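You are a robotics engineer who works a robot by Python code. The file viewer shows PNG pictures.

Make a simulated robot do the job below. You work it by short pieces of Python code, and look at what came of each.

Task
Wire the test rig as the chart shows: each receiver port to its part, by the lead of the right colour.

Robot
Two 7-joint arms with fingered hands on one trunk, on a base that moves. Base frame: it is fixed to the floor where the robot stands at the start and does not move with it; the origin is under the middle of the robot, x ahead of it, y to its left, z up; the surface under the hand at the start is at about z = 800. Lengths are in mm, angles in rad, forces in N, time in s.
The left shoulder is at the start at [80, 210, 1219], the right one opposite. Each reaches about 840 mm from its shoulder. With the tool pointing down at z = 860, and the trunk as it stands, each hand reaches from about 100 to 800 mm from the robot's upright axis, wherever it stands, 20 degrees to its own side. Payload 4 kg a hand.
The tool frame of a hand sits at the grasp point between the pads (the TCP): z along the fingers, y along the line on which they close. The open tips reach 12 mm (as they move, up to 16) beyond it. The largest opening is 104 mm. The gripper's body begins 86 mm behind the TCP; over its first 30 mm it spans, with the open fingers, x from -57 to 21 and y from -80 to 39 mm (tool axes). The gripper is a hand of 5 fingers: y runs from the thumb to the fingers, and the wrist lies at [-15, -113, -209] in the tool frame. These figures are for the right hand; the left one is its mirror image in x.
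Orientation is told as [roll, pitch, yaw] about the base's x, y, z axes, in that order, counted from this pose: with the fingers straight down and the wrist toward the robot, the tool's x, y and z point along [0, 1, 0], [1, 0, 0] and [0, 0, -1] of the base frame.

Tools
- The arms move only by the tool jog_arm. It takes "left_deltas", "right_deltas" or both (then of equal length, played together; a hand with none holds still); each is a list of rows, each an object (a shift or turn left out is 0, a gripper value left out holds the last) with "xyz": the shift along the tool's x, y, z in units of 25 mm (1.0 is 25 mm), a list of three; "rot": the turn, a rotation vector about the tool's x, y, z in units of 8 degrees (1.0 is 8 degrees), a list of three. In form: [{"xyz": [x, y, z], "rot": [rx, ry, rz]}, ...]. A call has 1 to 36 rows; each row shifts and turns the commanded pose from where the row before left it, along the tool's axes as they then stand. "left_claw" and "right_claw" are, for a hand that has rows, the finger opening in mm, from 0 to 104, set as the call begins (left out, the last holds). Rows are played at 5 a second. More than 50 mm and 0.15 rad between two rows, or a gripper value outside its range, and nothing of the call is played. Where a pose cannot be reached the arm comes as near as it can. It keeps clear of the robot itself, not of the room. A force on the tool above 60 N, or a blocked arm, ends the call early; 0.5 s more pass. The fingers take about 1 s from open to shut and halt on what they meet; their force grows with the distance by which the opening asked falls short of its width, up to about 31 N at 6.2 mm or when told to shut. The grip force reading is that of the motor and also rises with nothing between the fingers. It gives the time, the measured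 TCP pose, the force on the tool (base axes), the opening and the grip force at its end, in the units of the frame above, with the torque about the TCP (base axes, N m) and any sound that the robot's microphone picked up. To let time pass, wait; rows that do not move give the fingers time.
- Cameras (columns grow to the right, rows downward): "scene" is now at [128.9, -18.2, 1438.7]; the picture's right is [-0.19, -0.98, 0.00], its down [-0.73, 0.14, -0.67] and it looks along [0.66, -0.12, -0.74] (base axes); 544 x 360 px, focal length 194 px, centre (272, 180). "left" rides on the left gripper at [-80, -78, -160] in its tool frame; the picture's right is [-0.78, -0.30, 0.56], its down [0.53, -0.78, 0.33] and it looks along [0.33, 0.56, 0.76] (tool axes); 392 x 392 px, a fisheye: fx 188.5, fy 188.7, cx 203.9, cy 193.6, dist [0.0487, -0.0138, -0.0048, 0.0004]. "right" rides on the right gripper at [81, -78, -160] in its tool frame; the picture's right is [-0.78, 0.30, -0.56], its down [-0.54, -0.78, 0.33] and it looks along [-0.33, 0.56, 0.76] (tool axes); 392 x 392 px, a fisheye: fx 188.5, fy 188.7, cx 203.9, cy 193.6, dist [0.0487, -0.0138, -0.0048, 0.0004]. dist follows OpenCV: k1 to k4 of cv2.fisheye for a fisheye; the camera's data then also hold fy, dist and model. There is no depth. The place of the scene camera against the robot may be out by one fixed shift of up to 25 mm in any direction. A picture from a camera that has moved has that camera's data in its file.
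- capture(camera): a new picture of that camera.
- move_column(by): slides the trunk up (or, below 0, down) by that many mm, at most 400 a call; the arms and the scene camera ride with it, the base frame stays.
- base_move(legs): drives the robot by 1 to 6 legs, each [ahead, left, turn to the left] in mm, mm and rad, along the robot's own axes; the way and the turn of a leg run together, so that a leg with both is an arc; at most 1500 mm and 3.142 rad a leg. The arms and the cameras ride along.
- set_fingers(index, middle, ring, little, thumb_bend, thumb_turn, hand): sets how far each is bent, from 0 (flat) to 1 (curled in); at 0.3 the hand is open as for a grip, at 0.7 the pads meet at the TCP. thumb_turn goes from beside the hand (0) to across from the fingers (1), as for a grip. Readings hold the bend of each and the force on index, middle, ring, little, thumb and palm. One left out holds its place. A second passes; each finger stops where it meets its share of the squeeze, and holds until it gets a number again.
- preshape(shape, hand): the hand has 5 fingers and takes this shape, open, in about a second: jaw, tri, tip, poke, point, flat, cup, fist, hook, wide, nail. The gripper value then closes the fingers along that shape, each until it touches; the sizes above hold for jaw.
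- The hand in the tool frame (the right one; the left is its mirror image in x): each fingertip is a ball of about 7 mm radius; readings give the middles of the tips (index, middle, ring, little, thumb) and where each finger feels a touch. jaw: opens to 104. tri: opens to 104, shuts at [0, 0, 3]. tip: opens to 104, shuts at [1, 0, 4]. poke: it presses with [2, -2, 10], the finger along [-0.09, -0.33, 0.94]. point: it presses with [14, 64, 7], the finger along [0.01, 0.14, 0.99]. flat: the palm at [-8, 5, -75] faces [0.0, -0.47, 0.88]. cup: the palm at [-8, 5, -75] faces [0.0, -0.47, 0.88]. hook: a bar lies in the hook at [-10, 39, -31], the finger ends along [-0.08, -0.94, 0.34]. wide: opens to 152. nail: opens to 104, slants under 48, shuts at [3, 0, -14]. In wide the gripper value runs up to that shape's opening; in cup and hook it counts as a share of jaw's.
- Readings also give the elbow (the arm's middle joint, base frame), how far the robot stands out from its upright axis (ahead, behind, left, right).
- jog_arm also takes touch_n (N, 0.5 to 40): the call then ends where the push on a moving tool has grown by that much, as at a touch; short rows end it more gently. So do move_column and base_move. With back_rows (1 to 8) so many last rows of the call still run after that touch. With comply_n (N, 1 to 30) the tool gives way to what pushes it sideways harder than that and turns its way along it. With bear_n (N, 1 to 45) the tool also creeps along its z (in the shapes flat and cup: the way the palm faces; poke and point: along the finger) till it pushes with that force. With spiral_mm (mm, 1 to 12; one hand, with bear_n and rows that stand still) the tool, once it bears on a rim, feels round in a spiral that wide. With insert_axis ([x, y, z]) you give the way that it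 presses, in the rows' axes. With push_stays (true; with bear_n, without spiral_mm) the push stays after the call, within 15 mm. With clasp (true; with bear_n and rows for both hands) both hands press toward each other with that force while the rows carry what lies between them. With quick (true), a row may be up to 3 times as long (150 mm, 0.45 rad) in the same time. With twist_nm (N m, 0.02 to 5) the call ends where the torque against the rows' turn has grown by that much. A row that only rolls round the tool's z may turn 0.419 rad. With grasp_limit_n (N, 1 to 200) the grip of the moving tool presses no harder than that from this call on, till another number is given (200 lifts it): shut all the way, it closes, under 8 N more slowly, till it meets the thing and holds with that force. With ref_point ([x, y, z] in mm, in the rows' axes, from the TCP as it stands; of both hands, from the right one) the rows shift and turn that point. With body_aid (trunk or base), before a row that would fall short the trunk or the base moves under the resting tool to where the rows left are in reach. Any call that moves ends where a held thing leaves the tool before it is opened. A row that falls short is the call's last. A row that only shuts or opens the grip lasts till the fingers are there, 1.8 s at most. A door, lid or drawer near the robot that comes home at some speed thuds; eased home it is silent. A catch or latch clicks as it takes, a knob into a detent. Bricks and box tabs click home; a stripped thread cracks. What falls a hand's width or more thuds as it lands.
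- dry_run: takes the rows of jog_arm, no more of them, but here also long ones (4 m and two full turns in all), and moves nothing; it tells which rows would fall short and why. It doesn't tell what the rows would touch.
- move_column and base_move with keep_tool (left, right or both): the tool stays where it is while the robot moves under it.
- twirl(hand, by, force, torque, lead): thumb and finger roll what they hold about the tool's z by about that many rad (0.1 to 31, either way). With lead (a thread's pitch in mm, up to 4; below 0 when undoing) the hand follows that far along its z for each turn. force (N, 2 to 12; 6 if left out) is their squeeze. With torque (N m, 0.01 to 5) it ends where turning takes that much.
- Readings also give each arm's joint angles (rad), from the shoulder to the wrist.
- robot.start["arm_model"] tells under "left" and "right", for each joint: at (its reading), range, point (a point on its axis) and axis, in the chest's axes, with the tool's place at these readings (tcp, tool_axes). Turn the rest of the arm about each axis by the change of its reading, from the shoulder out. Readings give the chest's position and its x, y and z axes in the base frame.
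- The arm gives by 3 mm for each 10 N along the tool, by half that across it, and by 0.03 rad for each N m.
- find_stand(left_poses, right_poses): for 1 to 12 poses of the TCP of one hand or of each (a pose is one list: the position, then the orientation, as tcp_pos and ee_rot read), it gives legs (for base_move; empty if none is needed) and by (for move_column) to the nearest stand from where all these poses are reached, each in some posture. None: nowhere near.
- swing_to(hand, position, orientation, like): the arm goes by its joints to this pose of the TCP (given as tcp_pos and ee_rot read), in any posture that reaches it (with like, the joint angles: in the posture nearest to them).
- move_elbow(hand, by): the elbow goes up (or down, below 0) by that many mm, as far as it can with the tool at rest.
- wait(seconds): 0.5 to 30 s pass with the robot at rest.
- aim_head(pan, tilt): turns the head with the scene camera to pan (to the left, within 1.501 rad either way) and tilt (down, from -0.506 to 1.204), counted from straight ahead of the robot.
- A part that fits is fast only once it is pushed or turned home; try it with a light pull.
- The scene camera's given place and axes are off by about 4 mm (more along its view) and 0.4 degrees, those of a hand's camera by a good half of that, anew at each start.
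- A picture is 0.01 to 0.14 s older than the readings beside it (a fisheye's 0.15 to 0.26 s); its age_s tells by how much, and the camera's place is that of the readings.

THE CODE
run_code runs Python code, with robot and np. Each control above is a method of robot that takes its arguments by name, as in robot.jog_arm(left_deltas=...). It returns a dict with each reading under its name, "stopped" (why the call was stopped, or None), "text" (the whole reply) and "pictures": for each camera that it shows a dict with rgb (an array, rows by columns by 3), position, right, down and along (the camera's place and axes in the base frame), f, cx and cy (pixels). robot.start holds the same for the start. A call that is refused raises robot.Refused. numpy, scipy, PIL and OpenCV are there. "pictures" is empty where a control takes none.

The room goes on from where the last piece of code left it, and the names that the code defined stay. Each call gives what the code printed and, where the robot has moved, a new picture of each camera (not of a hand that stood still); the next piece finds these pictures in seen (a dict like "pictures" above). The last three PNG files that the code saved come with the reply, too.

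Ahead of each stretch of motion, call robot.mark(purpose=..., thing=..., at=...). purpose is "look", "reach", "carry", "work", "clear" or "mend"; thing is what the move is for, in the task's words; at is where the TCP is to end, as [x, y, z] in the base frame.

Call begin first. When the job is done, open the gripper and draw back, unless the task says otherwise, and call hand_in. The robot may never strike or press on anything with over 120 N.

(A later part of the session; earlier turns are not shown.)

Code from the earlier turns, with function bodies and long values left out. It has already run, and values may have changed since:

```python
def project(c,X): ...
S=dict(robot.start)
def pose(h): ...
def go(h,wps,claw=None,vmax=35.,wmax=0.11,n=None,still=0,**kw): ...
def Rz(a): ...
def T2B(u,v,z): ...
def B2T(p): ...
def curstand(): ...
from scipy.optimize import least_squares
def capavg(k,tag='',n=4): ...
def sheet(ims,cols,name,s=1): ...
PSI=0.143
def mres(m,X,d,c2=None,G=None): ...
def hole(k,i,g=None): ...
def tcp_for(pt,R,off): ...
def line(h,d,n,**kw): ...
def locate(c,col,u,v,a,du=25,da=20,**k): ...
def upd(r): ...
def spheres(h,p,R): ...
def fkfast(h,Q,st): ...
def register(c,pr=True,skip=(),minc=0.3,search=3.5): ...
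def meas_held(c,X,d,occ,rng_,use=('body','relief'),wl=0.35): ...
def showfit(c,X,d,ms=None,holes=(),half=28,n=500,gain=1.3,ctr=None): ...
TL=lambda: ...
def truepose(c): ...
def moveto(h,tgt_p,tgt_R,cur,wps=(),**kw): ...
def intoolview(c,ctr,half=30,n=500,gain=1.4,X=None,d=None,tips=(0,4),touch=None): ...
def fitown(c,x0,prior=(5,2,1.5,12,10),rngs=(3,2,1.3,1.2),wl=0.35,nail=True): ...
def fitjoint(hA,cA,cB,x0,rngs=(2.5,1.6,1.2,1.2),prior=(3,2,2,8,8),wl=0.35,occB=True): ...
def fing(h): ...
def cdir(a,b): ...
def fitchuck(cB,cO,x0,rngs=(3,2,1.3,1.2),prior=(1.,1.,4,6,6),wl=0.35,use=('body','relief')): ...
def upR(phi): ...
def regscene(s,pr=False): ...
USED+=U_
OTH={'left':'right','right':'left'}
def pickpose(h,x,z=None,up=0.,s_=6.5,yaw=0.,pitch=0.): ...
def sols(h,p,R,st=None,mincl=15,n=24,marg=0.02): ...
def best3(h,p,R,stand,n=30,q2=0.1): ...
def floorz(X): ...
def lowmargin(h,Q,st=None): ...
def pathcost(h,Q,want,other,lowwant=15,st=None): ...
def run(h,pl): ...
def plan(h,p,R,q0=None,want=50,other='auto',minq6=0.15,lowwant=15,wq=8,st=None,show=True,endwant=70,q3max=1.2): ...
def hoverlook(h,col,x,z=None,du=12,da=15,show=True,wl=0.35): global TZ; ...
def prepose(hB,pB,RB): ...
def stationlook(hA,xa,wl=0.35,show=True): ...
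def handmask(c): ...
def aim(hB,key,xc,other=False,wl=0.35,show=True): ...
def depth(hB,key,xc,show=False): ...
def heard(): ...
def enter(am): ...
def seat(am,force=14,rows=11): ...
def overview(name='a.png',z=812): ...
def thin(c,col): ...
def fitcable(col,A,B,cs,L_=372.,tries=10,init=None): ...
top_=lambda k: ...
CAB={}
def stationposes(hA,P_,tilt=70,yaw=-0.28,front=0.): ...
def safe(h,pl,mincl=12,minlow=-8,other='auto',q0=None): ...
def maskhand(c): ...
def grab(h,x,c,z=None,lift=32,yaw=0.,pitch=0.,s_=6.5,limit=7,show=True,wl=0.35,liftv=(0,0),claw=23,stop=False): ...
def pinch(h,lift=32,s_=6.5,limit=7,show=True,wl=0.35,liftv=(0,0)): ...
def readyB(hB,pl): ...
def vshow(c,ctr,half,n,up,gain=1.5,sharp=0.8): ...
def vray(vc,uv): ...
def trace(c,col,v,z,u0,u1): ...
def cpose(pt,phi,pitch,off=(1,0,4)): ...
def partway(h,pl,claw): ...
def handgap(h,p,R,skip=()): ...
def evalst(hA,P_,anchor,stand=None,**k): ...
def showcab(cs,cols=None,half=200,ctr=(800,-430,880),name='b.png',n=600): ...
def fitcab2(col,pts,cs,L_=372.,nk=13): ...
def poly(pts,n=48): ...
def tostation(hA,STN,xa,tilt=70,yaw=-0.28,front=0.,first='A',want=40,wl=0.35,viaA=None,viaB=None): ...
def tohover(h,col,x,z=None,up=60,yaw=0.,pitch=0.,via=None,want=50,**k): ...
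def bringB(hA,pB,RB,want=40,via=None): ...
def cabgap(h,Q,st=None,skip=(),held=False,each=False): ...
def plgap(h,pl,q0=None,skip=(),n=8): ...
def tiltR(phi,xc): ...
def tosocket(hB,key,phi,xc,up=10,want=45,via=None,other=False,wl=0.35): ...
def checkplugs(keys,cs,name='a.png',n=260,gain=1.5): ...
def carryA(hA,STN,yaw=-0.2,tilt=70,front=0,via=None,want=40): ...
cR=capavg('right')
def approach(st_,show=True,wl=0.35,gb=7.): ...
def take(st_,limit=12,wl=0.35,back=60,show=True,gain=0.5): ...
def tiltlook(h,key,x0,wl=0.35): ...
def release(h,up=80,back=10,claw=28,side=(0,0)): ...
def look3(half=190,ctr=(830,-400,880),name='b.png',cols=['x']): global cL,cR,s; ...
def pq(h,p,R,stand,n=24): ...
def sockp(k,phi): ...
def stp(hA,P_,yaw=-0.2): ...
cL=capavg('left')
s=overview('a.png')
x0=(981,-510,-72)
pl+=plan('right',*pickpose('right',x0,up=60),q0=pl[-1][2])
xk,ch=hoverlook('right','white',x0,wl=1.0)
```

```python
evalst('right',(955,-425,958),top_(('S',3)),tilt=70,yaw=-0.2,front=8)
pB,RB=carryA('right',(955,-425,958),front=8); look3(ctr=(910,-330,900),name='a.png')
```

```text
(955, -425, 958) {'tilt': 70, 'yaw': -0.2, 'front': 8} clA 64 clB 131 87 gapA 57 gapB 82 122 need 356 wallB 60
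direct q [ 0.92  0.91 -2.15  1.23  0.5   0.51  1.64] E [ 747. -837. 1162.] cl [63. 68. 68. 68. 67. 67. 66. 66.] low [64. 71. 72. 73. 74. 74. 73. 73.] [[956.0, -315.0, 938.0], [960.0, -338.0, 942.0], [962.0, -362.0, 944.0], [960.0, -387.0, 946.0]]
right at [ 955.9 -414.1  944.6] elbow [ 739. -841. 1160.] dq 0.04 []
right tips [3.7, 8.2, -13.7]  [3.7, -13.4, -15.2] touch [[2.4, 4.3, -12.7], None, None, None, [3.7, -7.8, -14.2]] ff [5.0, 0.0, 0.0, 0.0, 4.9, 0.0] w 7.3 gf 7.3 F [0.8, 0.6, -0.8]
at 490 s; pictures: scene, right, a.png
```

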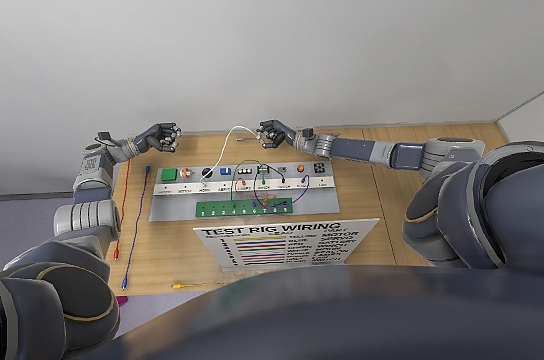

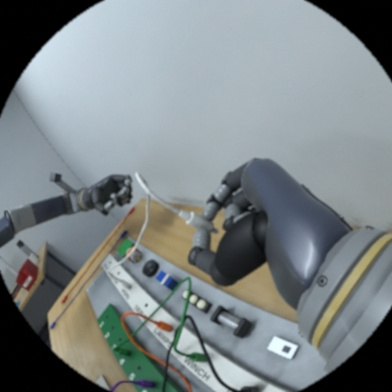

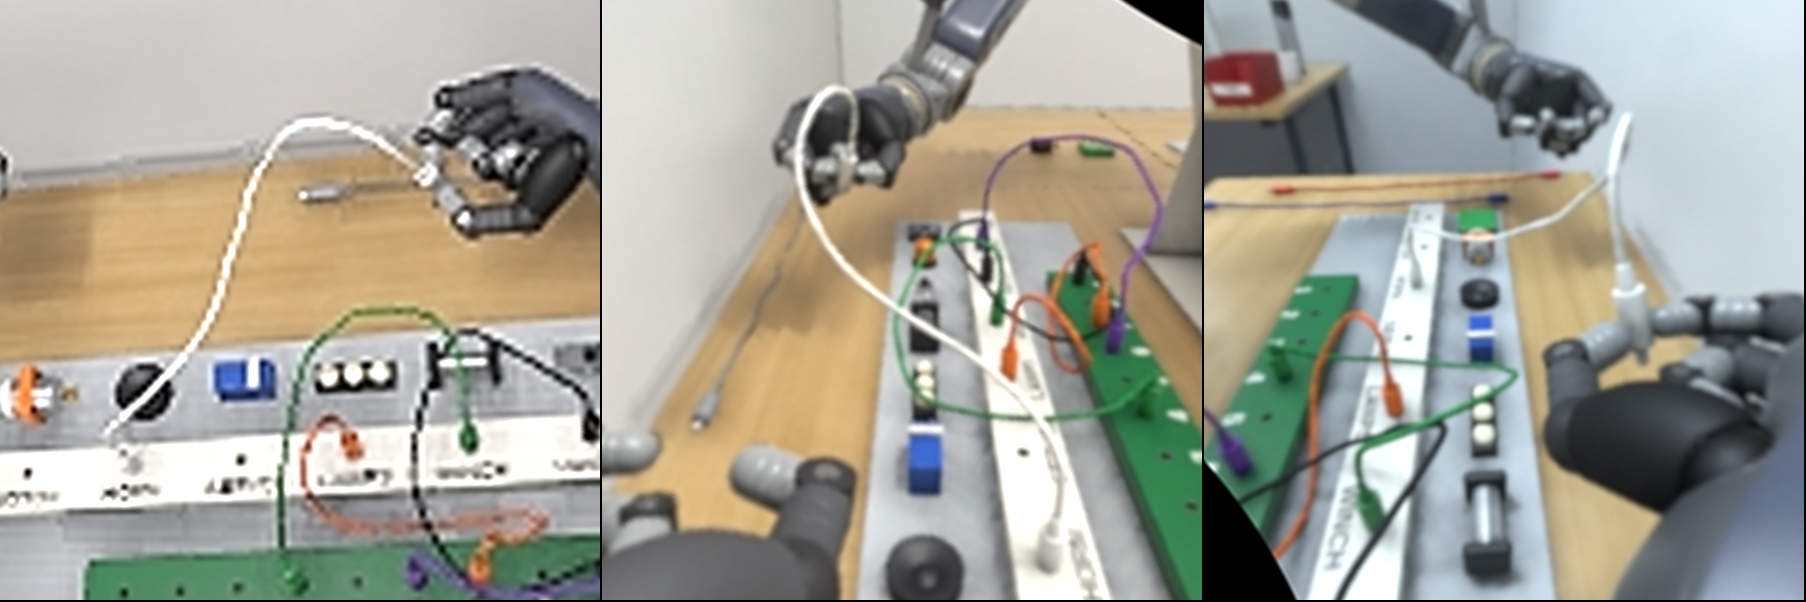

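```python
def vcs(cs,half,ctr,n=600): return [vshow(c_,T2B(*ctr),half,n,(0,0,1) if c_['cam']!='scene' else tuple(Rz(PSI)[:,0]),1.2,0.0)[1] for c_ in cs]
def match(vA,PA,vB,PB,t0=100,t1=900):
    PB=np.array(PB,float); tt=np.linspace(0,len(PB)-1,200); Rc=np.c_[np.interp(tt,range(len(PB)),PB[:,0]),np.interp(tt,range(len(PB)),PB[:,1])]; out=[]
    for a_ in PA:
        o,dd=vray(vA,a_); ts=np.arange(t0,t1,1.); P_=o+ts[:,None]*dd; ok=P_[:,2]>803; P_=P_[ok]; uv=project(vB,P_); D=np.linalg.norm(uv[:,None]-Rc[None],axis=2).min(1); i=D.argmin(); out.append(B2T(P_[i])); print(a_,out[-1].round(),'%.0f'%D[i])
    return out
vS,vL,vR=vcs([s,cL,cR],190,(910,-330,900))
Lc=[(245,150),(253,110),(238,88),(212,105),(200,160),(212,225),(255,280),(310,320),(400,370),(445,420),(458,480)]
pts=match(vS,[(395,155),(360,133),(320,122),(280,137),(252,190),(232,255),(205,335),(150,392),(112,428)],vL,Lc,400,900)
pre=prepose('left',pB,RB); X_,r_=spheres('left',*pre); print(B2T(X_[[2,3,7,9,10]]).round(),r_[[2,3,7,9,10]])
```

```text
(395, 155) [ 945. -403.  997.] 0
(360, 133) [ 975. -382.  980.] 1
(320, 122) [ 961. -363. 1013.] 0
(280, 137) [ 947. -343. 1024.] 0
(252, 190) [ 958. -311.  958.] 1
(232, 255) [ 930. -293.  929.] 1
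(205, 335) [ 886. -272.  910.] 1
(150, 392) [ 852. -237.  906.] 1
(112, 428) [ 836. -208.  889.] 1
[[ 982. -328. 1077.]
 [ 998. -378. 1050.]
 [ 992. -378.  979.]
 [ 981. -346.  999.]
 [ 971. -325. 1032.]] [42. 38. 10. 13. 20.]
at 490 s; pictures: none, as the robot has not moved
```

```python
CAB['white']=poly([('S',3),(836,-208,889),(852,-237,906),(886,-272,910),(930,-293,929),(958,-311,958),(960,-343,1015),(958,-375,1018),(950,-403,997)])
pre=prepose('left',pB,RB); print(B2T(pre[0])); robot.mark(purpose='reach',thing='the plug in the other hand',at=list(pB))
pl=plan('left',pre[0]+T2B(8,150,-5),pre[1],want=30); pl+=plan('left',*pre,q0=pl[-1][2],want=30); plgap('left',pl)
print([B2T(fkfast('left',(pl[-2][2]+(pl[-1][2]-pl[-2][2])*t_)[None],curstand())[0][0]).round() for t_ in(0.25,0.5,0.75)])
```

```text
[ 995.98 -396.48  986.12]
direct q [ 0.56  0.84 -0.86  0.92  1.59 -1.35 -1.61] E [ 655.  -90. 1128.] cl [87. 77. 65. 56. 49. 46. 45. 49.] low [ 76.  86.  87. 107. 132. 145. 154. 164.] [[964.0, -162.0, 950.0], [973.0, -181.0, 953.0], [983.0, -201.0, 959.0], [994.0, -222.0, 968.0]]
direct q [ 0.4   0.77 -1.01  1.15  1.51 -1.07 -1.3 ] E [ 666. -122. 1114.] cl [49. 47. 46. 46. 47. 49. 45. 33.] low [164. 164. 164. 164. 164. 166. 167. 169.] [[1007.0, -266.0, 981.0], [1008.0, -297.0, 981.0], [1007.0, -330.0, 982.0], [1003.0, -363.0, 984.0]]
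   gap white [122 120 119 111 101  91  81  72  62  52  44  40  32  24  19  11   9]
[array([1008., -282.,  981.]), array([1008., -319.,  981.]), array([1004., -357.,  983.])]
at 490 s; pictures: none, as the robot has not moved
```

```python
readyB('left',pl); run('left',safe('left',pl)); st_=stationlook('right',np.array([7.5,-2.2,-13.8,1,4]),wl=1.0)
```

```text
left at [ 996.6 -397.4  986.4] elbow [ 664. -128. 1104.] dq 0.06 []
own [  8.43  -3.6  -14.42 -13.97  -3.59] sd [0.6 0.6 1.2 9.4 4.7] rms 0.38
joint [  7.96  -3.16 -13.42   1.06   3.45] sd [0.3 0.1 0.2 1.1 0.7] rms 0.37
holes 2 1 in B [-48.88   6.55  27.77] [ 0.06 -0.02  1.  ]
at 496 s; pictures: scene, left, a.png
```

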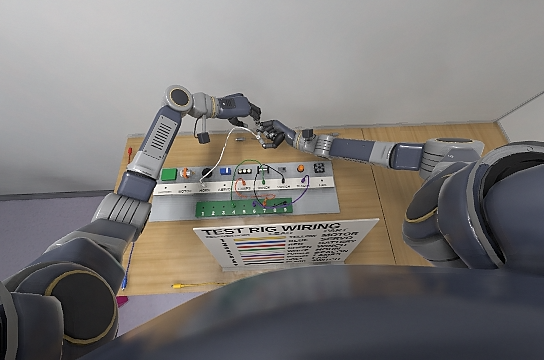

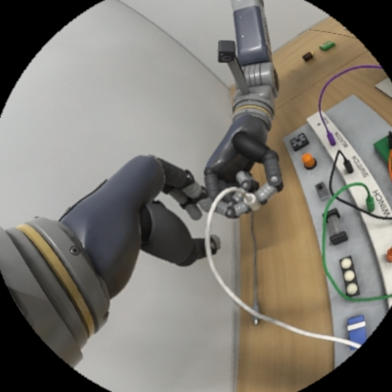

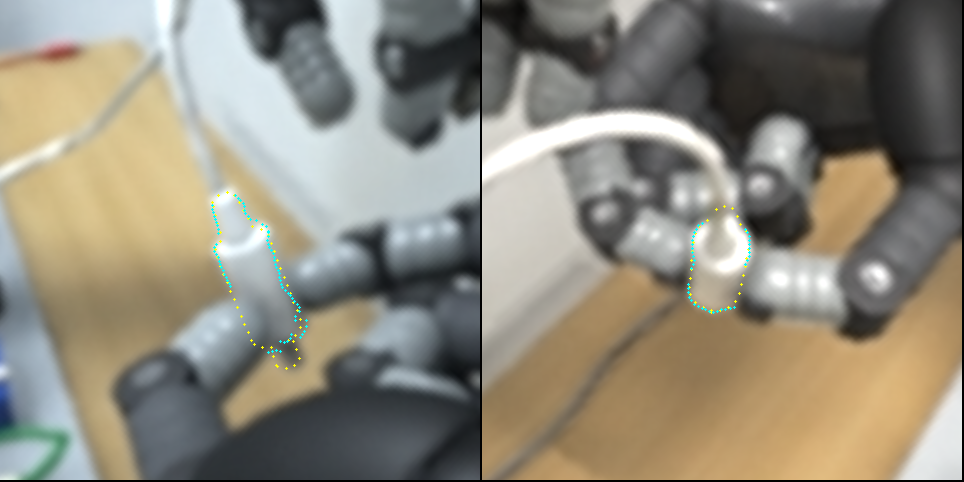

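```python
def nominal(st_,name='b.png'):
    hA=st_['hA']; hB=OTH[hA]; cA=capavg(hA); cB=capavg(hB); register(cA,pr=False); register(cB,pr=False); p,R=truepose(cB)
    sheet([showfit(c_,p+R@[0,1.8,3.5+st_['gb']],R[:,2],None,n=480,half=28,ctr=p+R@[0,1.8,6],gain=1.2) for c_ in(cA,cB)],2,name)
st_=approach(st_,wl=1.0,gb=7.8); nominal(st_)
```

```text
joint [  7.71  -3.77 -14.61   0.09   7.78] sd [0.2 0.1 0.2 1.  0.7] rms 0.25
in B [ 0.42  3.07 11.34] [0.07 0.01 1.  ] ffA [5.8, 0.0, 0.0, 0.1, 5.7, 0.0] ffB [0.0, 0.0, 0.0, 0.0, 0.0, 0.0] elbow [ 614. -141. 1077.]
at 499 s; pictures: scene, left, a.png, b.png
```

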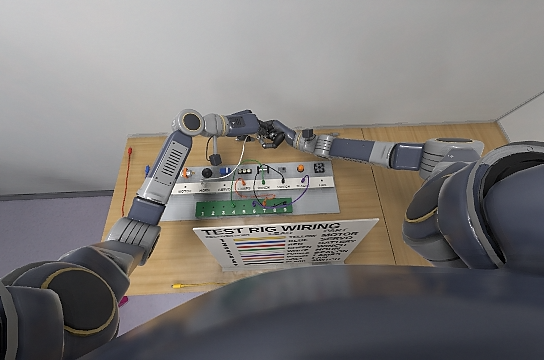

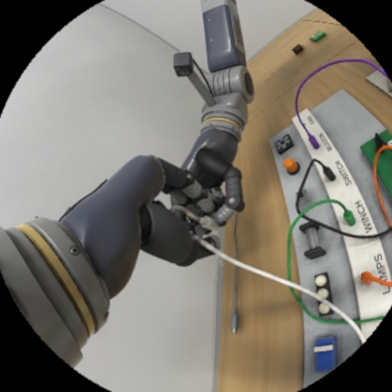

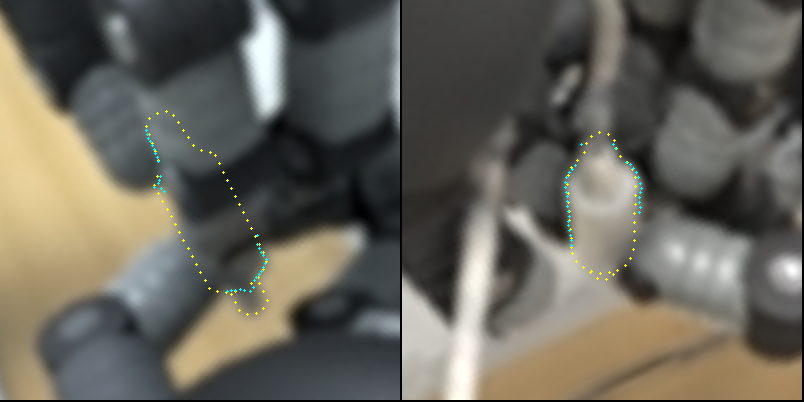

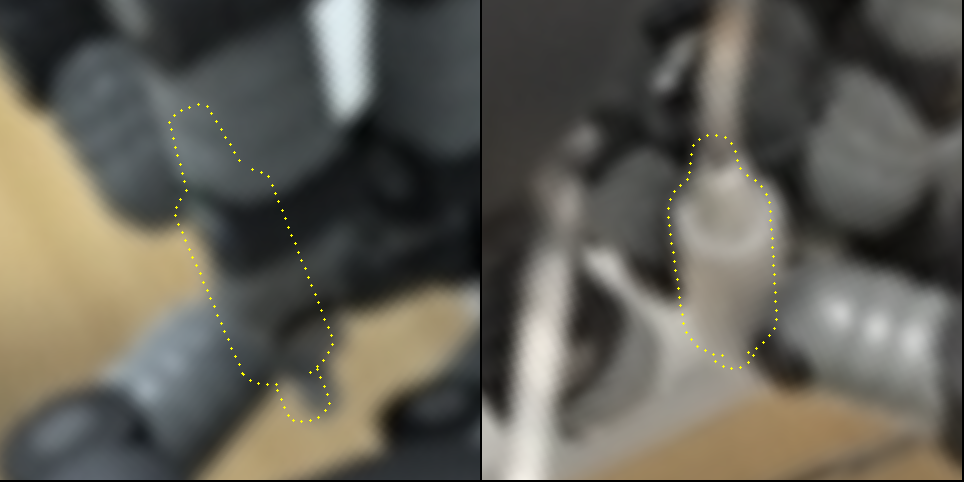

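```python
xc=take(st_,wl=1.0,gain=0.8); CAB.pop('white')
tipc=xc[:3]+TL()*cdir(*xc[3:])
for phi in(-45,-60,-75,-90,-110,-135,-150):
    R=tiltR(phi,xc); p=tcp_for(hole('P',5),R,tipc); X_,r_=spheres('left',p,R)
    print(phi,'cl %.0f q4 %.1f'%pq('left',p,R,curstand()),{k:int((np.linalg.norm(X_[:,None]-v[None],axis=2)-r_[:,None]).min()) for k,v in CAB.items()})
```

```text
err [0.42 1.27 0.04]
left tips [-8.4, 12.9, 5.0] [8.7, 5.8, 2.4] [-0.6, -7.1, 3.5] touch [[-6.1, 8.4, 4.1], [4.0, 4.2, 1.9], None, None, [-1.3, -0.5, 3.5]] ff [6.6, 2.7, 0.0, 0.0, 8.7, 0.1] w 0.6 gf 8.6 F [-0.24, 0.53, 0.51]
left tips [-8.4, 14.0, 5.1] [9.2, 2.8, 1.5] [0.6, -4.5, 2.3] touch [[-5.4, 10.1, 4.0], [4.1, 5.6, 1.4], None, None, [-0.2, 0.3, 3.0]] ff [7.3, 2.9, 0.0, 0.1, 7.5, 0.1] w 0.7 gf 8.5 F [-0.2, 0.1, 0.8]
chuck [ 0.75  5.34 13.17  6.77 -1.69] sd [0.3 0.7 0.5 2.  2.8] rms 0.32 tip in tool [ 3.1   4.76 33.02]
-45 cl 25 q4 1.8 {'purple': 21, 'orange': 9, 'black': 35, 'green': 16}
-60 cl 58 q4 1.8 {'purple': 17, 'orange': 10, 'black': 34, 'green': 9}
-75 cl 86 q4 1.7 {'purple': 8, 'orange': 15, 'black': 34, 'green': 4}
-90 cl 113 q4 1.6 {'purple': 1, 'orange': 16, 'black': 35, 'green': 2}
-110 cl 136 q4 1.4 {'purple': 0, 'orange': 18, 'black': 38, 'green': 7}
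-135 cl 137 q4 1.3 {'purple': 5, 'orange': 2, 'black': 43, 'green': 16}
-150 cl 137 q4 1.2 {'purple': 6, 'orange': 0, 'black': 46, 'green': 22}
at 505 s; pictures: scene, right, left, b.png
```

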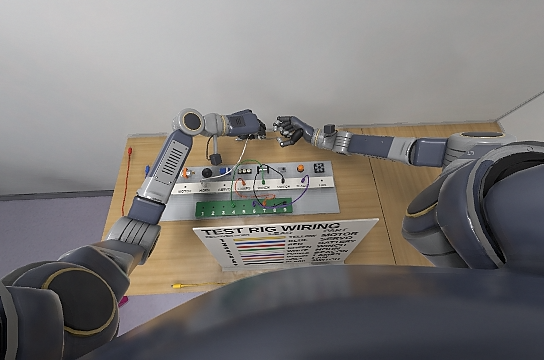

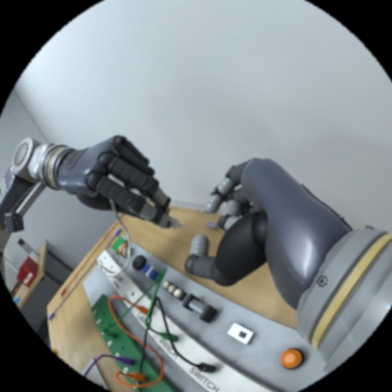

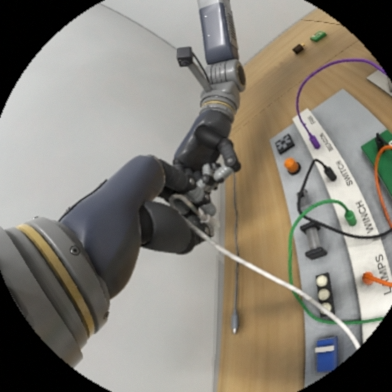

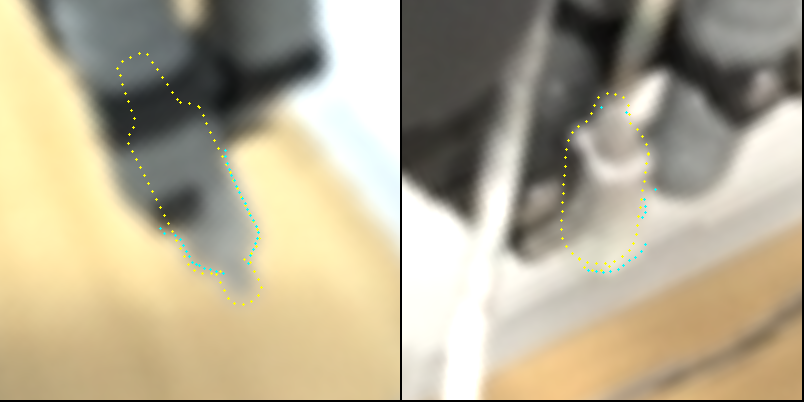

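```python
xc=np.array([0.4,5.5,12.0,6.0,-1.5]); am=tosocket('left',('P',5),-135,xc,want=40,via=[(765,-348,945,-125)],other=True,wl=1.0)
```

```text
direct q [ 0.74  0.7  -1.47  1.62  1.35 -1.65 -1.5 ] E [ 608.  -81. 1108.] cl [47. 49. 64. 79. 82. 85. 88. 91.] low [109.  90.  87.  84.  81.  78.  76.  75.] [[927.0, -415.0, 966.0], [888.0, -408.0, 960.0], [848.0, -394.0, 953.0], [807.0, -373.0, 948.0]]
direct q [ 0.57  0.69 -1.55  1.33  1.35 -1.6  -1.72] E [ 632. -101. 1107.] cl [91. 90. 88. 87. 86. 85. 84. 83.] low [75. 64. 53. 42. 30. 19.  8. -4.] [[765.0, -349.0, 934.0], [763.0, -350.0, 917.0], [761.0, -350.0, 900.0], [758.0, -350.0, 884.0]]
   gap purple [179 182 170 148 125 100  78  62  58  51  43  35  27  21  16  14  11]
   gap orange [130 117 105  93  76  58  47  46  53  50  45  41  33  25  17  11   6]
   gap green [84 68 53 44 43 49 64 84 67 59 52 45 39 34 32 26 21]
left at [ 751.  -347.9  866.6] elbow [ 632.  -98. 1105.] dq 0.03 []
left tips [-10.5, 14.0, 5.2] [8.9, 3.7, 0.4] [1.7, -2.5, 2.1] touch [[-7.0, 11.9, 3.8], [4.9, 4.6, 3.1], None, None, [1.0, 2.4, 3.1]] ff [8.9, 5.0, 0.0, 0.1, 11.0, 0.1] w 0.0 gf 12.0 F [0.2, 0.0, 0.1]
left holes ['S4', 'P1', 'P3'] err [0.17 0.38 0.17] shift [-0.1  0.2 -1.9] [-1.7 -0.2 -0.6]
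chuck [-0.67  5.5  12.69 10.99 -0.19] sd [0.3 0.4 0.4 1.7 2.7] rms 0.27 tip in tool [ 3.14  5.44 32.33]
tip-hole: kept [-1.59  0.61 10.05] refit [-1.49 -0.15  9.56] axis [ 0.05 -0.08 -1.  ] hole seen off [ 0.96 -1.12  0.  ] 0.76
at 508 s; pictures: scene, left, a.png
```

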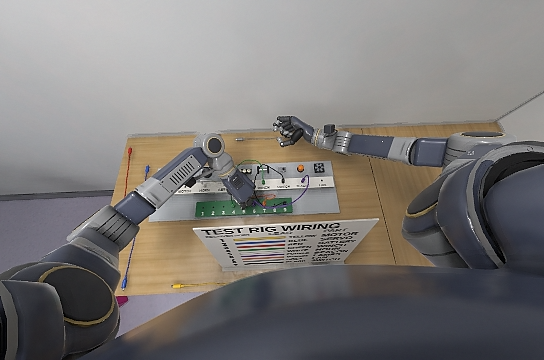

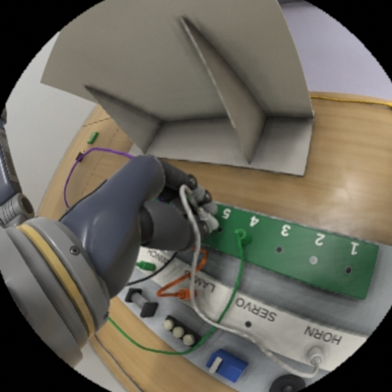

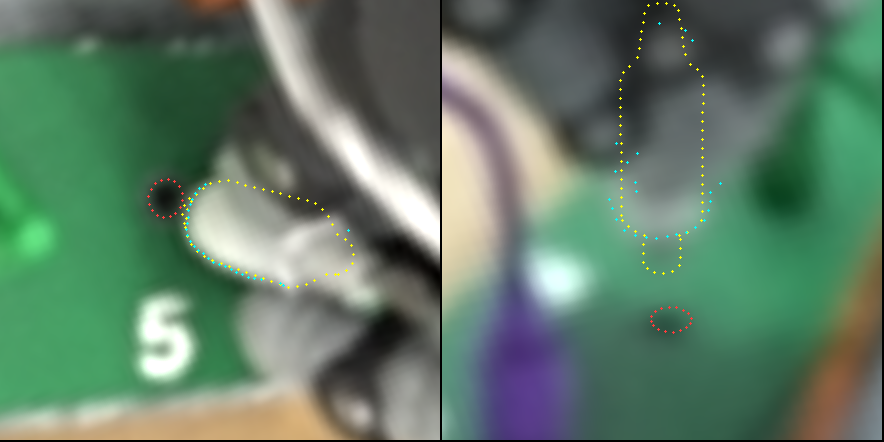

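```python
def chuckcentre(h):
    T_=np.array(S[h+'_fingertips'])[[0,1,4]]; ff=np.array(S[h+'_finger forces'])[[0,1,4]]; rr=np.array([10.7,10.7,12.3])-0.08*(ff-[5,5,8]); w=(ff>1)*1.
    sol=least_squares(lambda x:np.r_[(np.linalg.norm(T_[:,:2]-x,axis=1)-rr)*w,(x-[0,3])*0.05],[0,3.]); return np.r_[sol.x,T_[:,2].mean()]
def fitchuck2(h,cs,x0,rngs=(2.5,1.6,1.2,1.2),wl=0.35,sg=0.7):
    cB=cs[0]; p,R=truepose(cB); tb=cB['tips']; cc=chuckcentre(h)
    occ=[(p+R@a,p+R@b,r_) for a,b,r_ in [(tb[0],tb[0]+[0,16,-14],7.5),(tb[1],tb[1]+[0,16,-14],7.5),(tb[0]+[0,16,-14],tb[0]+[0,32,-40],9.5),(tb[1]+[0,16,-14],tb[1]+[0,32,-40],9.5),(tb[4],tb[4]+[0,-14,-14],8.5),(tb[4]+[0,-14,-18],tb[4]+[0,-35,-50],11)]]
    x=np.array(x0,float); x0=x.copy(); f=lambda x:(p+R@x[:3],R@cdir(x[3],x[4]))
    def con(x): d_=cdir(x[3],x[4]); return ((x[:3]+d_*(cc[2]-x[2])/d_[2])-cc)[:2]/sg
    for rg in rngs:
        ms=[meas_held(c_,*f(x),occ,rg,wl=wl) for c_ in cs]
        sol=least_squares(lambda x:np.r_[np.concatenate([mres(m,*f(x))/0.5 for m in ms]),3*con(x),(x-x0)/[3,3,1,8,8]],x,loss='soft_l1',f_scale=0.8); x=sol.x
    X,d=f(x); print('grip centre',cc,'fit',x,'rms %.2f'%(np.sqrt(np.mean(sol.fun**2))*.5),'tip in tool',x[:3]+TL()*cdir(*x[3:])); return x,X,d,ms
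H=hole('P',5); cB=capavg('left',n=8); register(cB); cO=capavg('right',n=8); register(cO)
x_,X,d,ms=fitchuck2('left',[cB],[-0.7,6,12.3,10,-3],wl=1.0); print(B2T(X+d*TL()-H),B2T(d))
sheet([showfit(c_,X,d,ms,[H],n=560,half=28,gain=1.6,ctr=X+8*d) for c_ in(cB,cO)],2,'a.png')
```

```text
left holes ['S4', 'P1', 'P3'] err [0.18 0.36 0.18] shift [-0.1  0.5 -1.4] [-2.  -0.3 -0.5]
right holes ['S4'] err [0.08] shift [-0.3 -0.9  0.3] [ 1.7 -0.2  0.7]
grip centre [-0.78  9.25  2.57] fit [ -1.     6.88  10.44   7.21 -17.48] rms 0.35 tip in tool [ 1.4   0.92 29.38]
[ 0.88  3.93 12.25] [ 0.21  0.18 -0.96]
at 511 s; pictures: a.png
```

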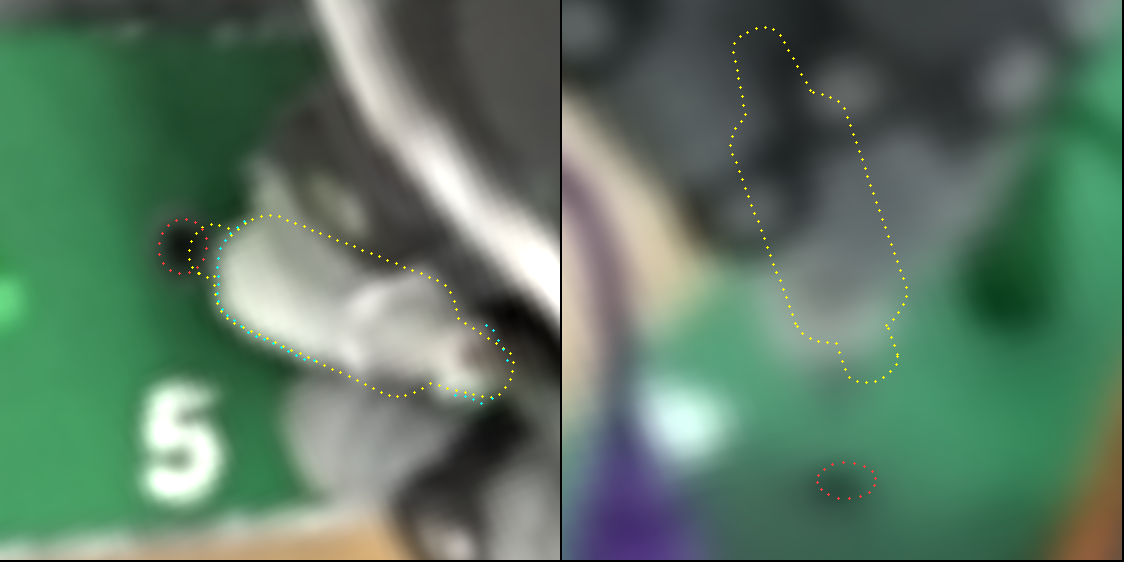

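```python
am['err']=T2B(-1.7,0.5,9.8); t=enter(am); fing('left')
cB=capavg('left',n=6); register(cB,skip=[('P',5)],pr=False); cO=capavg('right',n=6); register(cO,pr=False)
x_,X,d,ms=fitchuck(cB,cO,am['xc'],prior=(1,1.2,2,6,6),rngs=(2,1.3,1.2),wl=1.0); print(B2T(X+d*TL()-H),B2T(d))
sheet([showfit(c_,X,d,ms,[H],n=500,half=28,gain=1.6,ctr=X+8*d) for c_ in(cB,cO)],2,'a.png')
```

```text
tip-hole [-0.71 -0.89 -3.48] holes 3 F [-0.3, -0.7, 4.6] ff [9.5, 5.1, 0.0, 0.0, 11.5, 0.0] [] | None
left tips [-10.5, 14.0, 5.2] [8.9, 3.7, 0.4] [1.7, -2.5, 2.1] touch [[-6.8, 11.6, 3.4], [4.9, 5.1, 2.1], None, None, [1.0, 2.8, 3.8]] ff [9.5, 5.1, 0.0, 0.0, 11.5, 0.0] w 0.0 gf 11.4 F [-0.3, -0.7, 4.6]
chuck [-0.9   6.74 12.51 12.26 -1.19] sd [0.3 0.3 0.4 2.  2.1] rms 0.26 tip in tool [ 3.35  6.34 32.05]
[-1.15 -1.69 -3.21] [ 0.07 -0.08 -0.99]
at 514 s; pictures: scene, left, a.png
```

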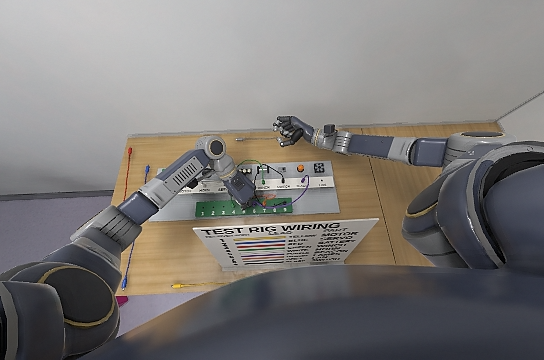

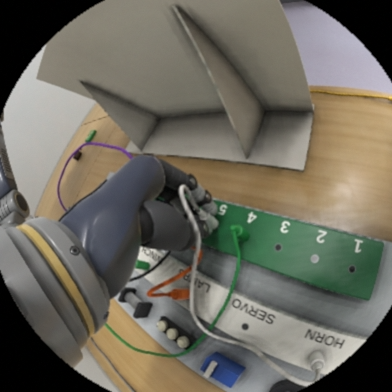

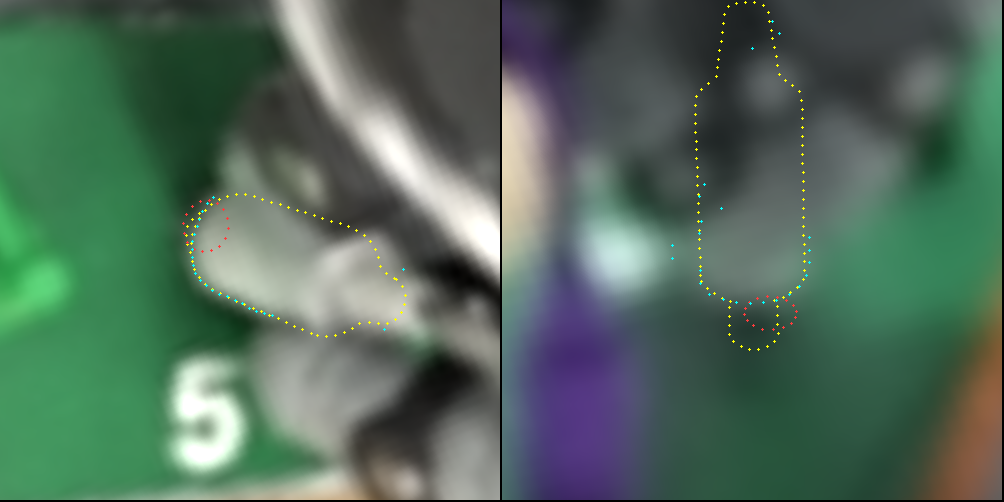

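```python
line('left',T2B(2.0,-0.4,-0.3),2); print(S['left_ft_force']); ok,t=seat(am); fing('left')
```

```text
[-1.8, -0.2, 3.7]
tip-hole [  1.73  -0.42 -12.58] holes 3 F [-0.82, 1.24, 9.77] ff [11.2, 6.1, 0.0, 0.0, 13.1, 0.0] ['heard: snap'] | None
left tips [-10.5, 14.0, 5.2] [8.9, 3.7, 0.4] [2.0, -1.4, 1.7] touch [[-7.4, 12.0, 3.6], [4.4, 4.7, 0.8], None, None, [1.1, 2.8, 3.0]] ff [11.2, 6.1, 0.0, 0.0, 13.1, 0.0] w 0.0 gf 11.3 F [-0.82, 1.24, 9.77]
at 517 s; pictures: scene, left
```

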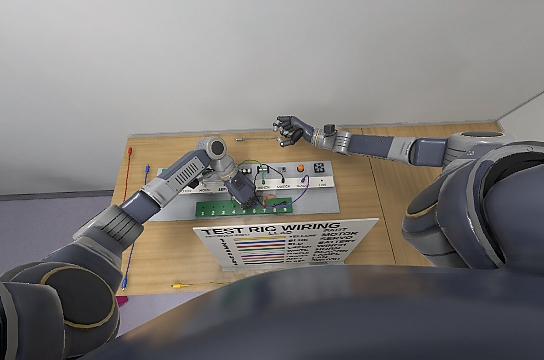

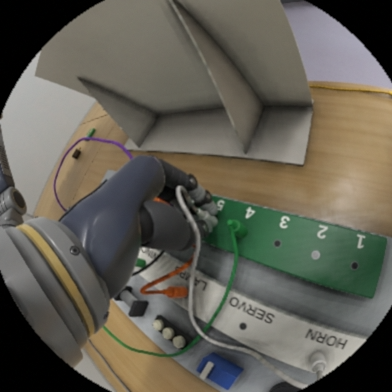

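```python
USED.append(('P',5)); release('left',up=100,back=30,claw=30,side=(22,0)); look3(ctr=(810,-340,900))
```

```text
F [0.1, -0.4, -0.5] [0.0, 0.0, 0.0, 0.1, 0.0, 0.1]
at 521 s; pictures: scene, left, b.png
```

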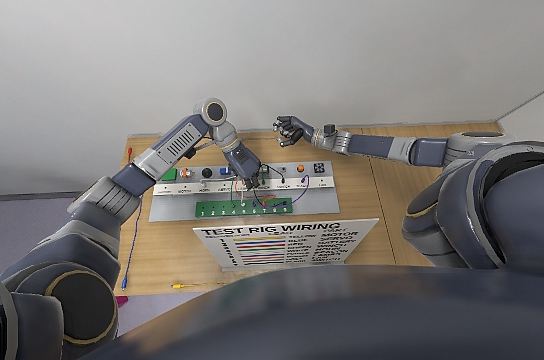

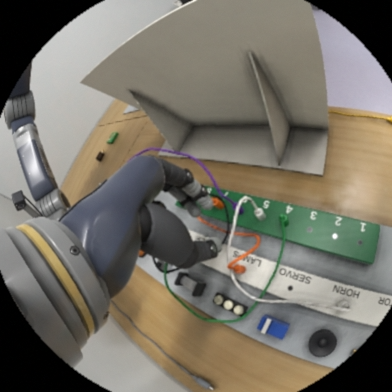

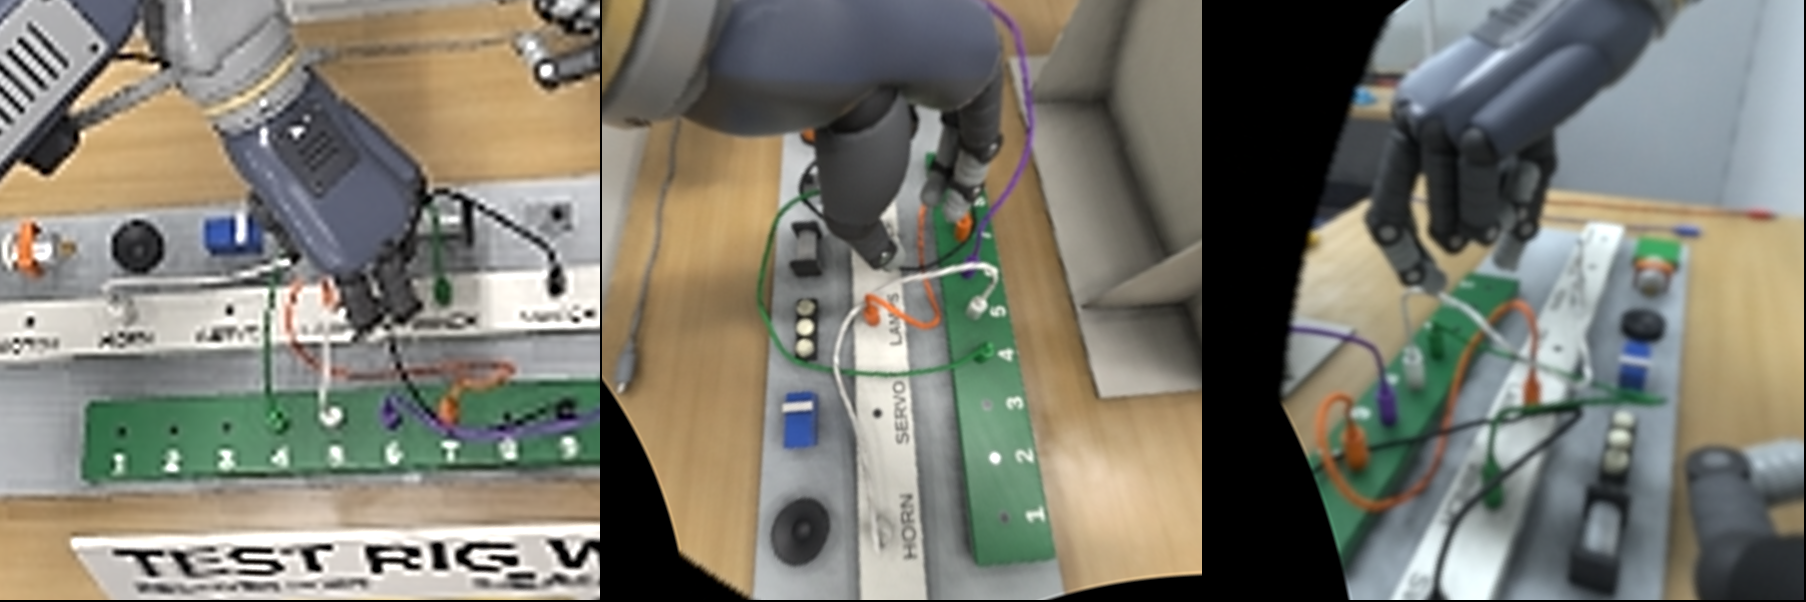

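```python
CAB['white']=poly([('P',5),(747,-353,890),(765,-353,905),(805,-352,890),(845,-335,860),(854,-285,858),(850,-235,878),(838,-203,882),('S',3)])
showcab([s,cL,cR],['white'],half=190,ctr=(810,-340,900),name='c.png')
xg,_=locate(s,'grey',1054,-750,-90,du=10,da=10,wl=1.0)
h='right'; x0=(1025,-750,-90); robot.mark(purpose='reach',thing='a plug of the grey lead',at=list(pickpose(h,x0)[0]))
pl=safe(h,plan(h,*pickpose(h,x0,up=55,yaw=-5),want=30)); plgap(h,pl); partway(h,pl,70); run(h,safe(h,pl)); fing(h)
xk,ch=hoverlook(h,'grey',(1054,-750,-90),wl=1.0)
```

```text
grey search [1059.  -740.5  -80. ] 0.22 fit [1061.54 -742.82  -56.82] 0.66
direct q [ 1.03  1.35 -2.43  1.33  0.34 -0.43  1.73] E [ 765. -890. 1288.] cl [73. 73. 65. 55. 46. 37. 29. 22.] low [80. 60. 48. 46. 41. 32. 32. 40.] [[970.0, -497.0, 921.0], [986.0, -545.0, 881.0], [1001.0, -607.0, 853.0], [1015.0, -680.0, 842.0]]
right at [1026.9 -759.1  850.4] elbow [ 750. -898. 1274.] dq 0.13 []
right tips [0.3, 41.7, 3.5]  [0.1, -43.4, 2.6] touch None ff [0.1, 0.0, 0.0, 0.0, 0.1, 0.0] w 70.5 gf 0.1 F [-0.2, -0.2, -0.8]
grey search [1054. -753.  -90.] 0.88 fit [1055.62 -750.7   -86.71] 0.64
at 524 s; pictures: scene, right, c.png, a.png
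```

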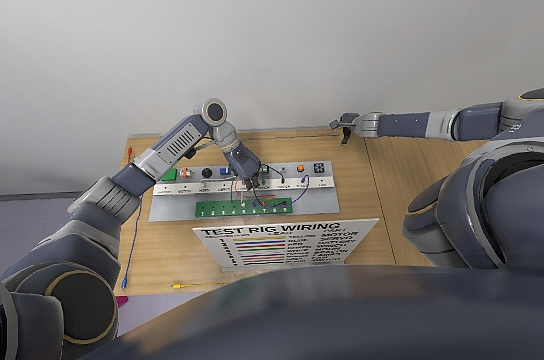

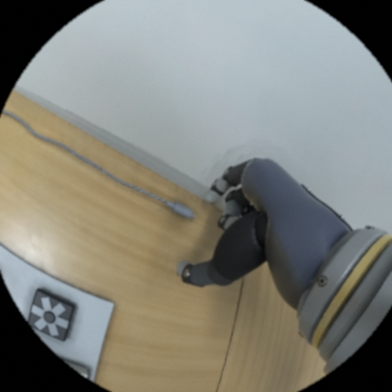

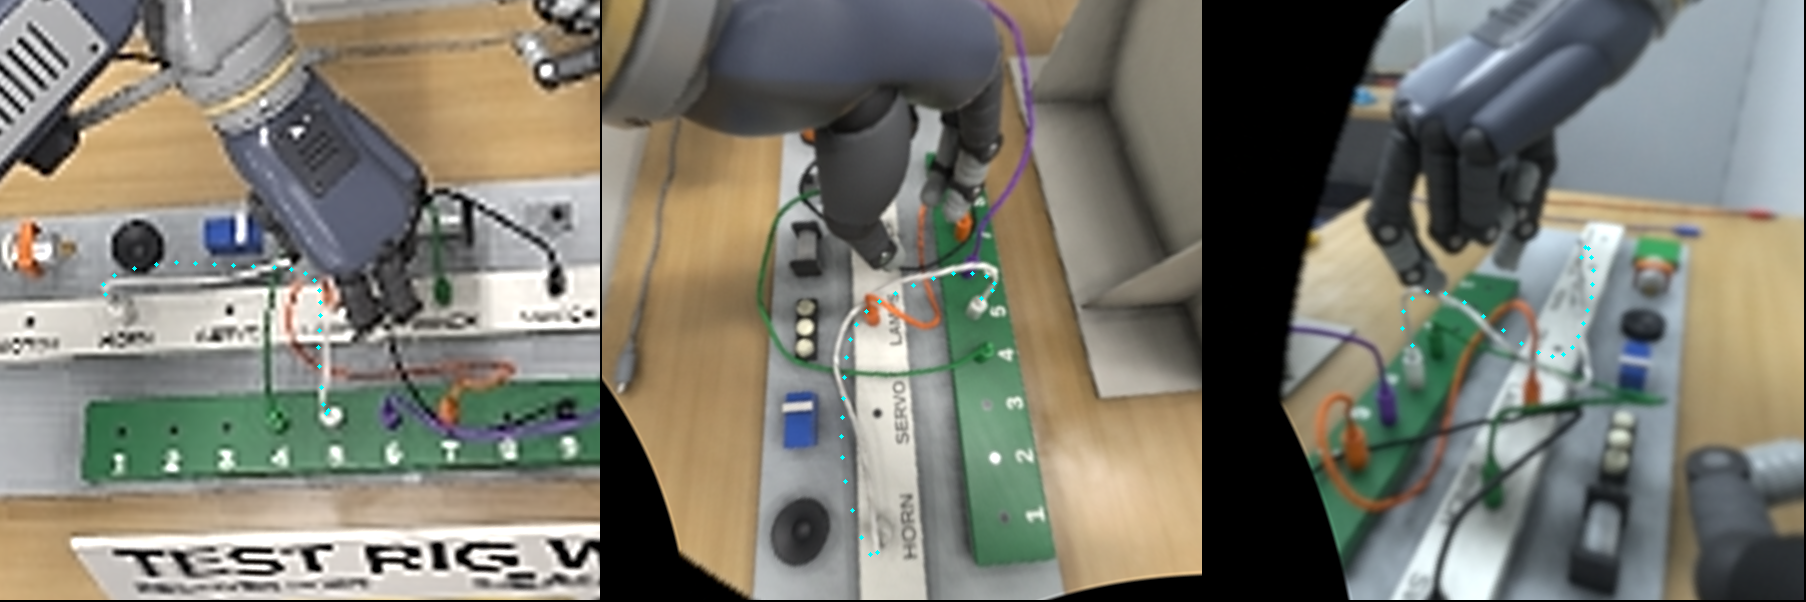

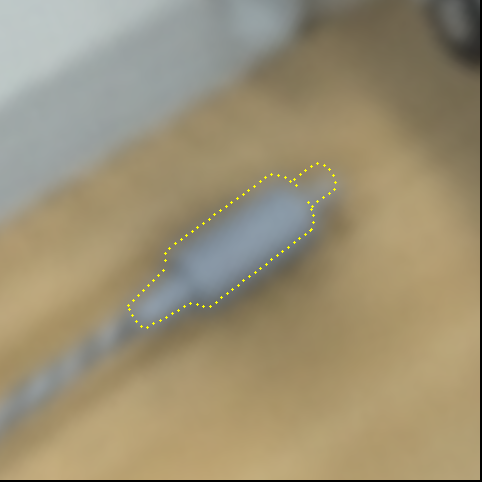

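```python
p,R=truepose(ch); tip=np.array(S['right_fingertips'][0]); p1=tcp_for(T2B(1070,-750,811.5),R,tip)
robot.mark(purpose='work',thing='the grey plug, away from the wall',at=list(p1+T2B(-34,0,0)))
r=moveto(h,p1,R,(p,R),wps=[(p1+[0,0,20],R)],vmax=12,touch_n=4); print(r['stopped'],S['right_ft_force'],S['right_finger forces'])
r=line(h,T2B(-34,0,0),5); print(r['stopped'],S['right_ft_force'],S['right_finger forces'])
robot.mark(purpose='reach',thing='a plug of the grey lead',at=list(pickpose(h,(1023,-750,-98))[0]))
p,R=pose(h); go(h,[(p+T2B(4,0,16),R)],n=2); pt,Rt=pickpose(h,(1021,-750,-98),up=45); go(h,[(pt,Rt)],n=4,claw=23)
xk,ch=hoverlook(h,'grey',(1022,-750,-98),du=18,da=25,wl=0.15)
```

```text
None [0.2, 0.1, 0.2] [0.0, 0.0, 0.0, 0.0, 0.1, 0.0]
None [-1.1, -0.3, -0.4] [0.0, 0.0, 0.0, 0.1, 0.0, 0.0]
grey search [1025.  -751.5 -103. ] 0.89 fit [1026.04 -749.47 -102.11] 0.23
at 530 s; pictures: scene, right, a.png
```

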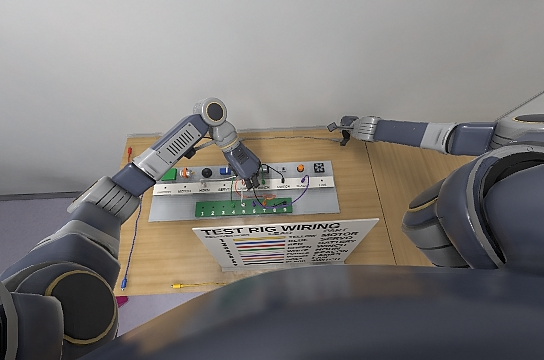

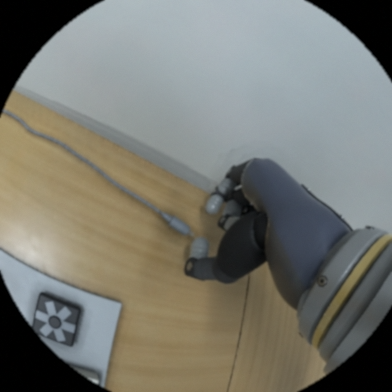

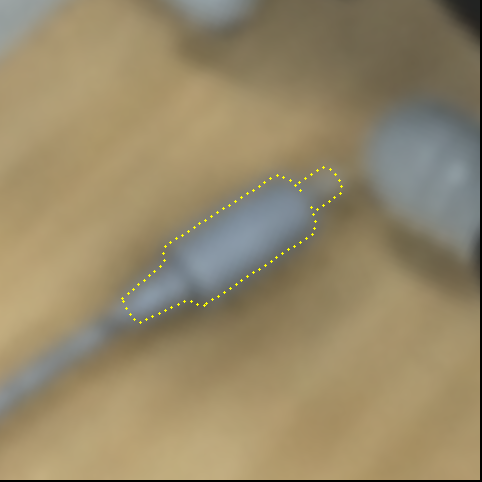

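```python
xa=grab('right',xk,ch,s_=6.5,wl=0.15,liftv=(-18,8),lift=40)
for P_,yaw in [((940,-620,942),-0.1),((940,-620,942),0.0),((950,-630,942),-0.1)]: evalst('right',P_,T2B(1051,-352,807),tilt=70,yaw=yaw)
pB,RB=carryA('right',(942,-620,942),yaw=-0.08); look3(ctr=(970,-520,890),name='a.png')
```

```text
down [1045.44 -761.48  808.19 1007.11 -754.21  808.1 ] [2.6, 0.0, 0.0, 0.0, 1.2, 0.0] [0.23, -0.29, 0.69]
shut [7.3, 0.0, 0.1, 0.1, 4.6, 0.0] 8.0
right tips [4.1, 9.6, -14.3]  [2.3, -12.5, -14.5] touch [[3.3, 5.0, -14.1], None, None, None, [3.0, -6.7, -13.6]] ff [6.3, 0.0, 0.1, 0.0, 6.1, 0.0] w 7.1 gf 7.2 F [0.9, 0.4, 0.1]
own [ 11.35  -3.51 -16.04  -5.82   0.81] sd [0.7 0.7 1.4 7.  3.5] rms 0.19
(940, -620, 942) {'tilt': 70, 'yaw': -0.1} clA 80 clB 97 49 gapA 86 gapB 112 152 need 432 wallB 59
(940, -620, 942) {'tilt': 70, 'yaw': 0.0} clA 82 clB 79 29 gapA 82 gapB 115 159 need 428 wallB 58
(950, -630, 942) {'tilt': 70, 'yaw': -0.1} clA 78 clB 87 39 gapA 100 gapB 123 163 need 435 wallB 49
direct q [ 1.4   1.05 -2.33  1.22  0.24  0.73  1.97] E [ 657. -915. 1199.] cl [43. 42. 45. 50. 59. 71. 85. 81.] low [24. 21. 24. 32. 28. 26. 45. 65.] [[1008.0, -722.0, 832.0], [1004.0, -683.0, 839.0], [991.0, -648.0, 859.0], [971.0, -623.0, 891.0]]
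right at [ 942.5 -609.9  928.2] elbow [ 655. -914. 1200.] dq 0.01 []
right tips [4.1, 9.6, -14.3]  [2.3, -12.5, -14.5] touch [[3.3, 5.0, -15.0], None, None, None, [2.7, -7.2, -13.3]] ff [6.2, 0.0, 0.0, 0.0, 6.0, 0.0] w 7.1 gf 6.8 F [0.3, 0.0, -0.1]
at 539 s; pictures: scene, right, b.png, a.png
```

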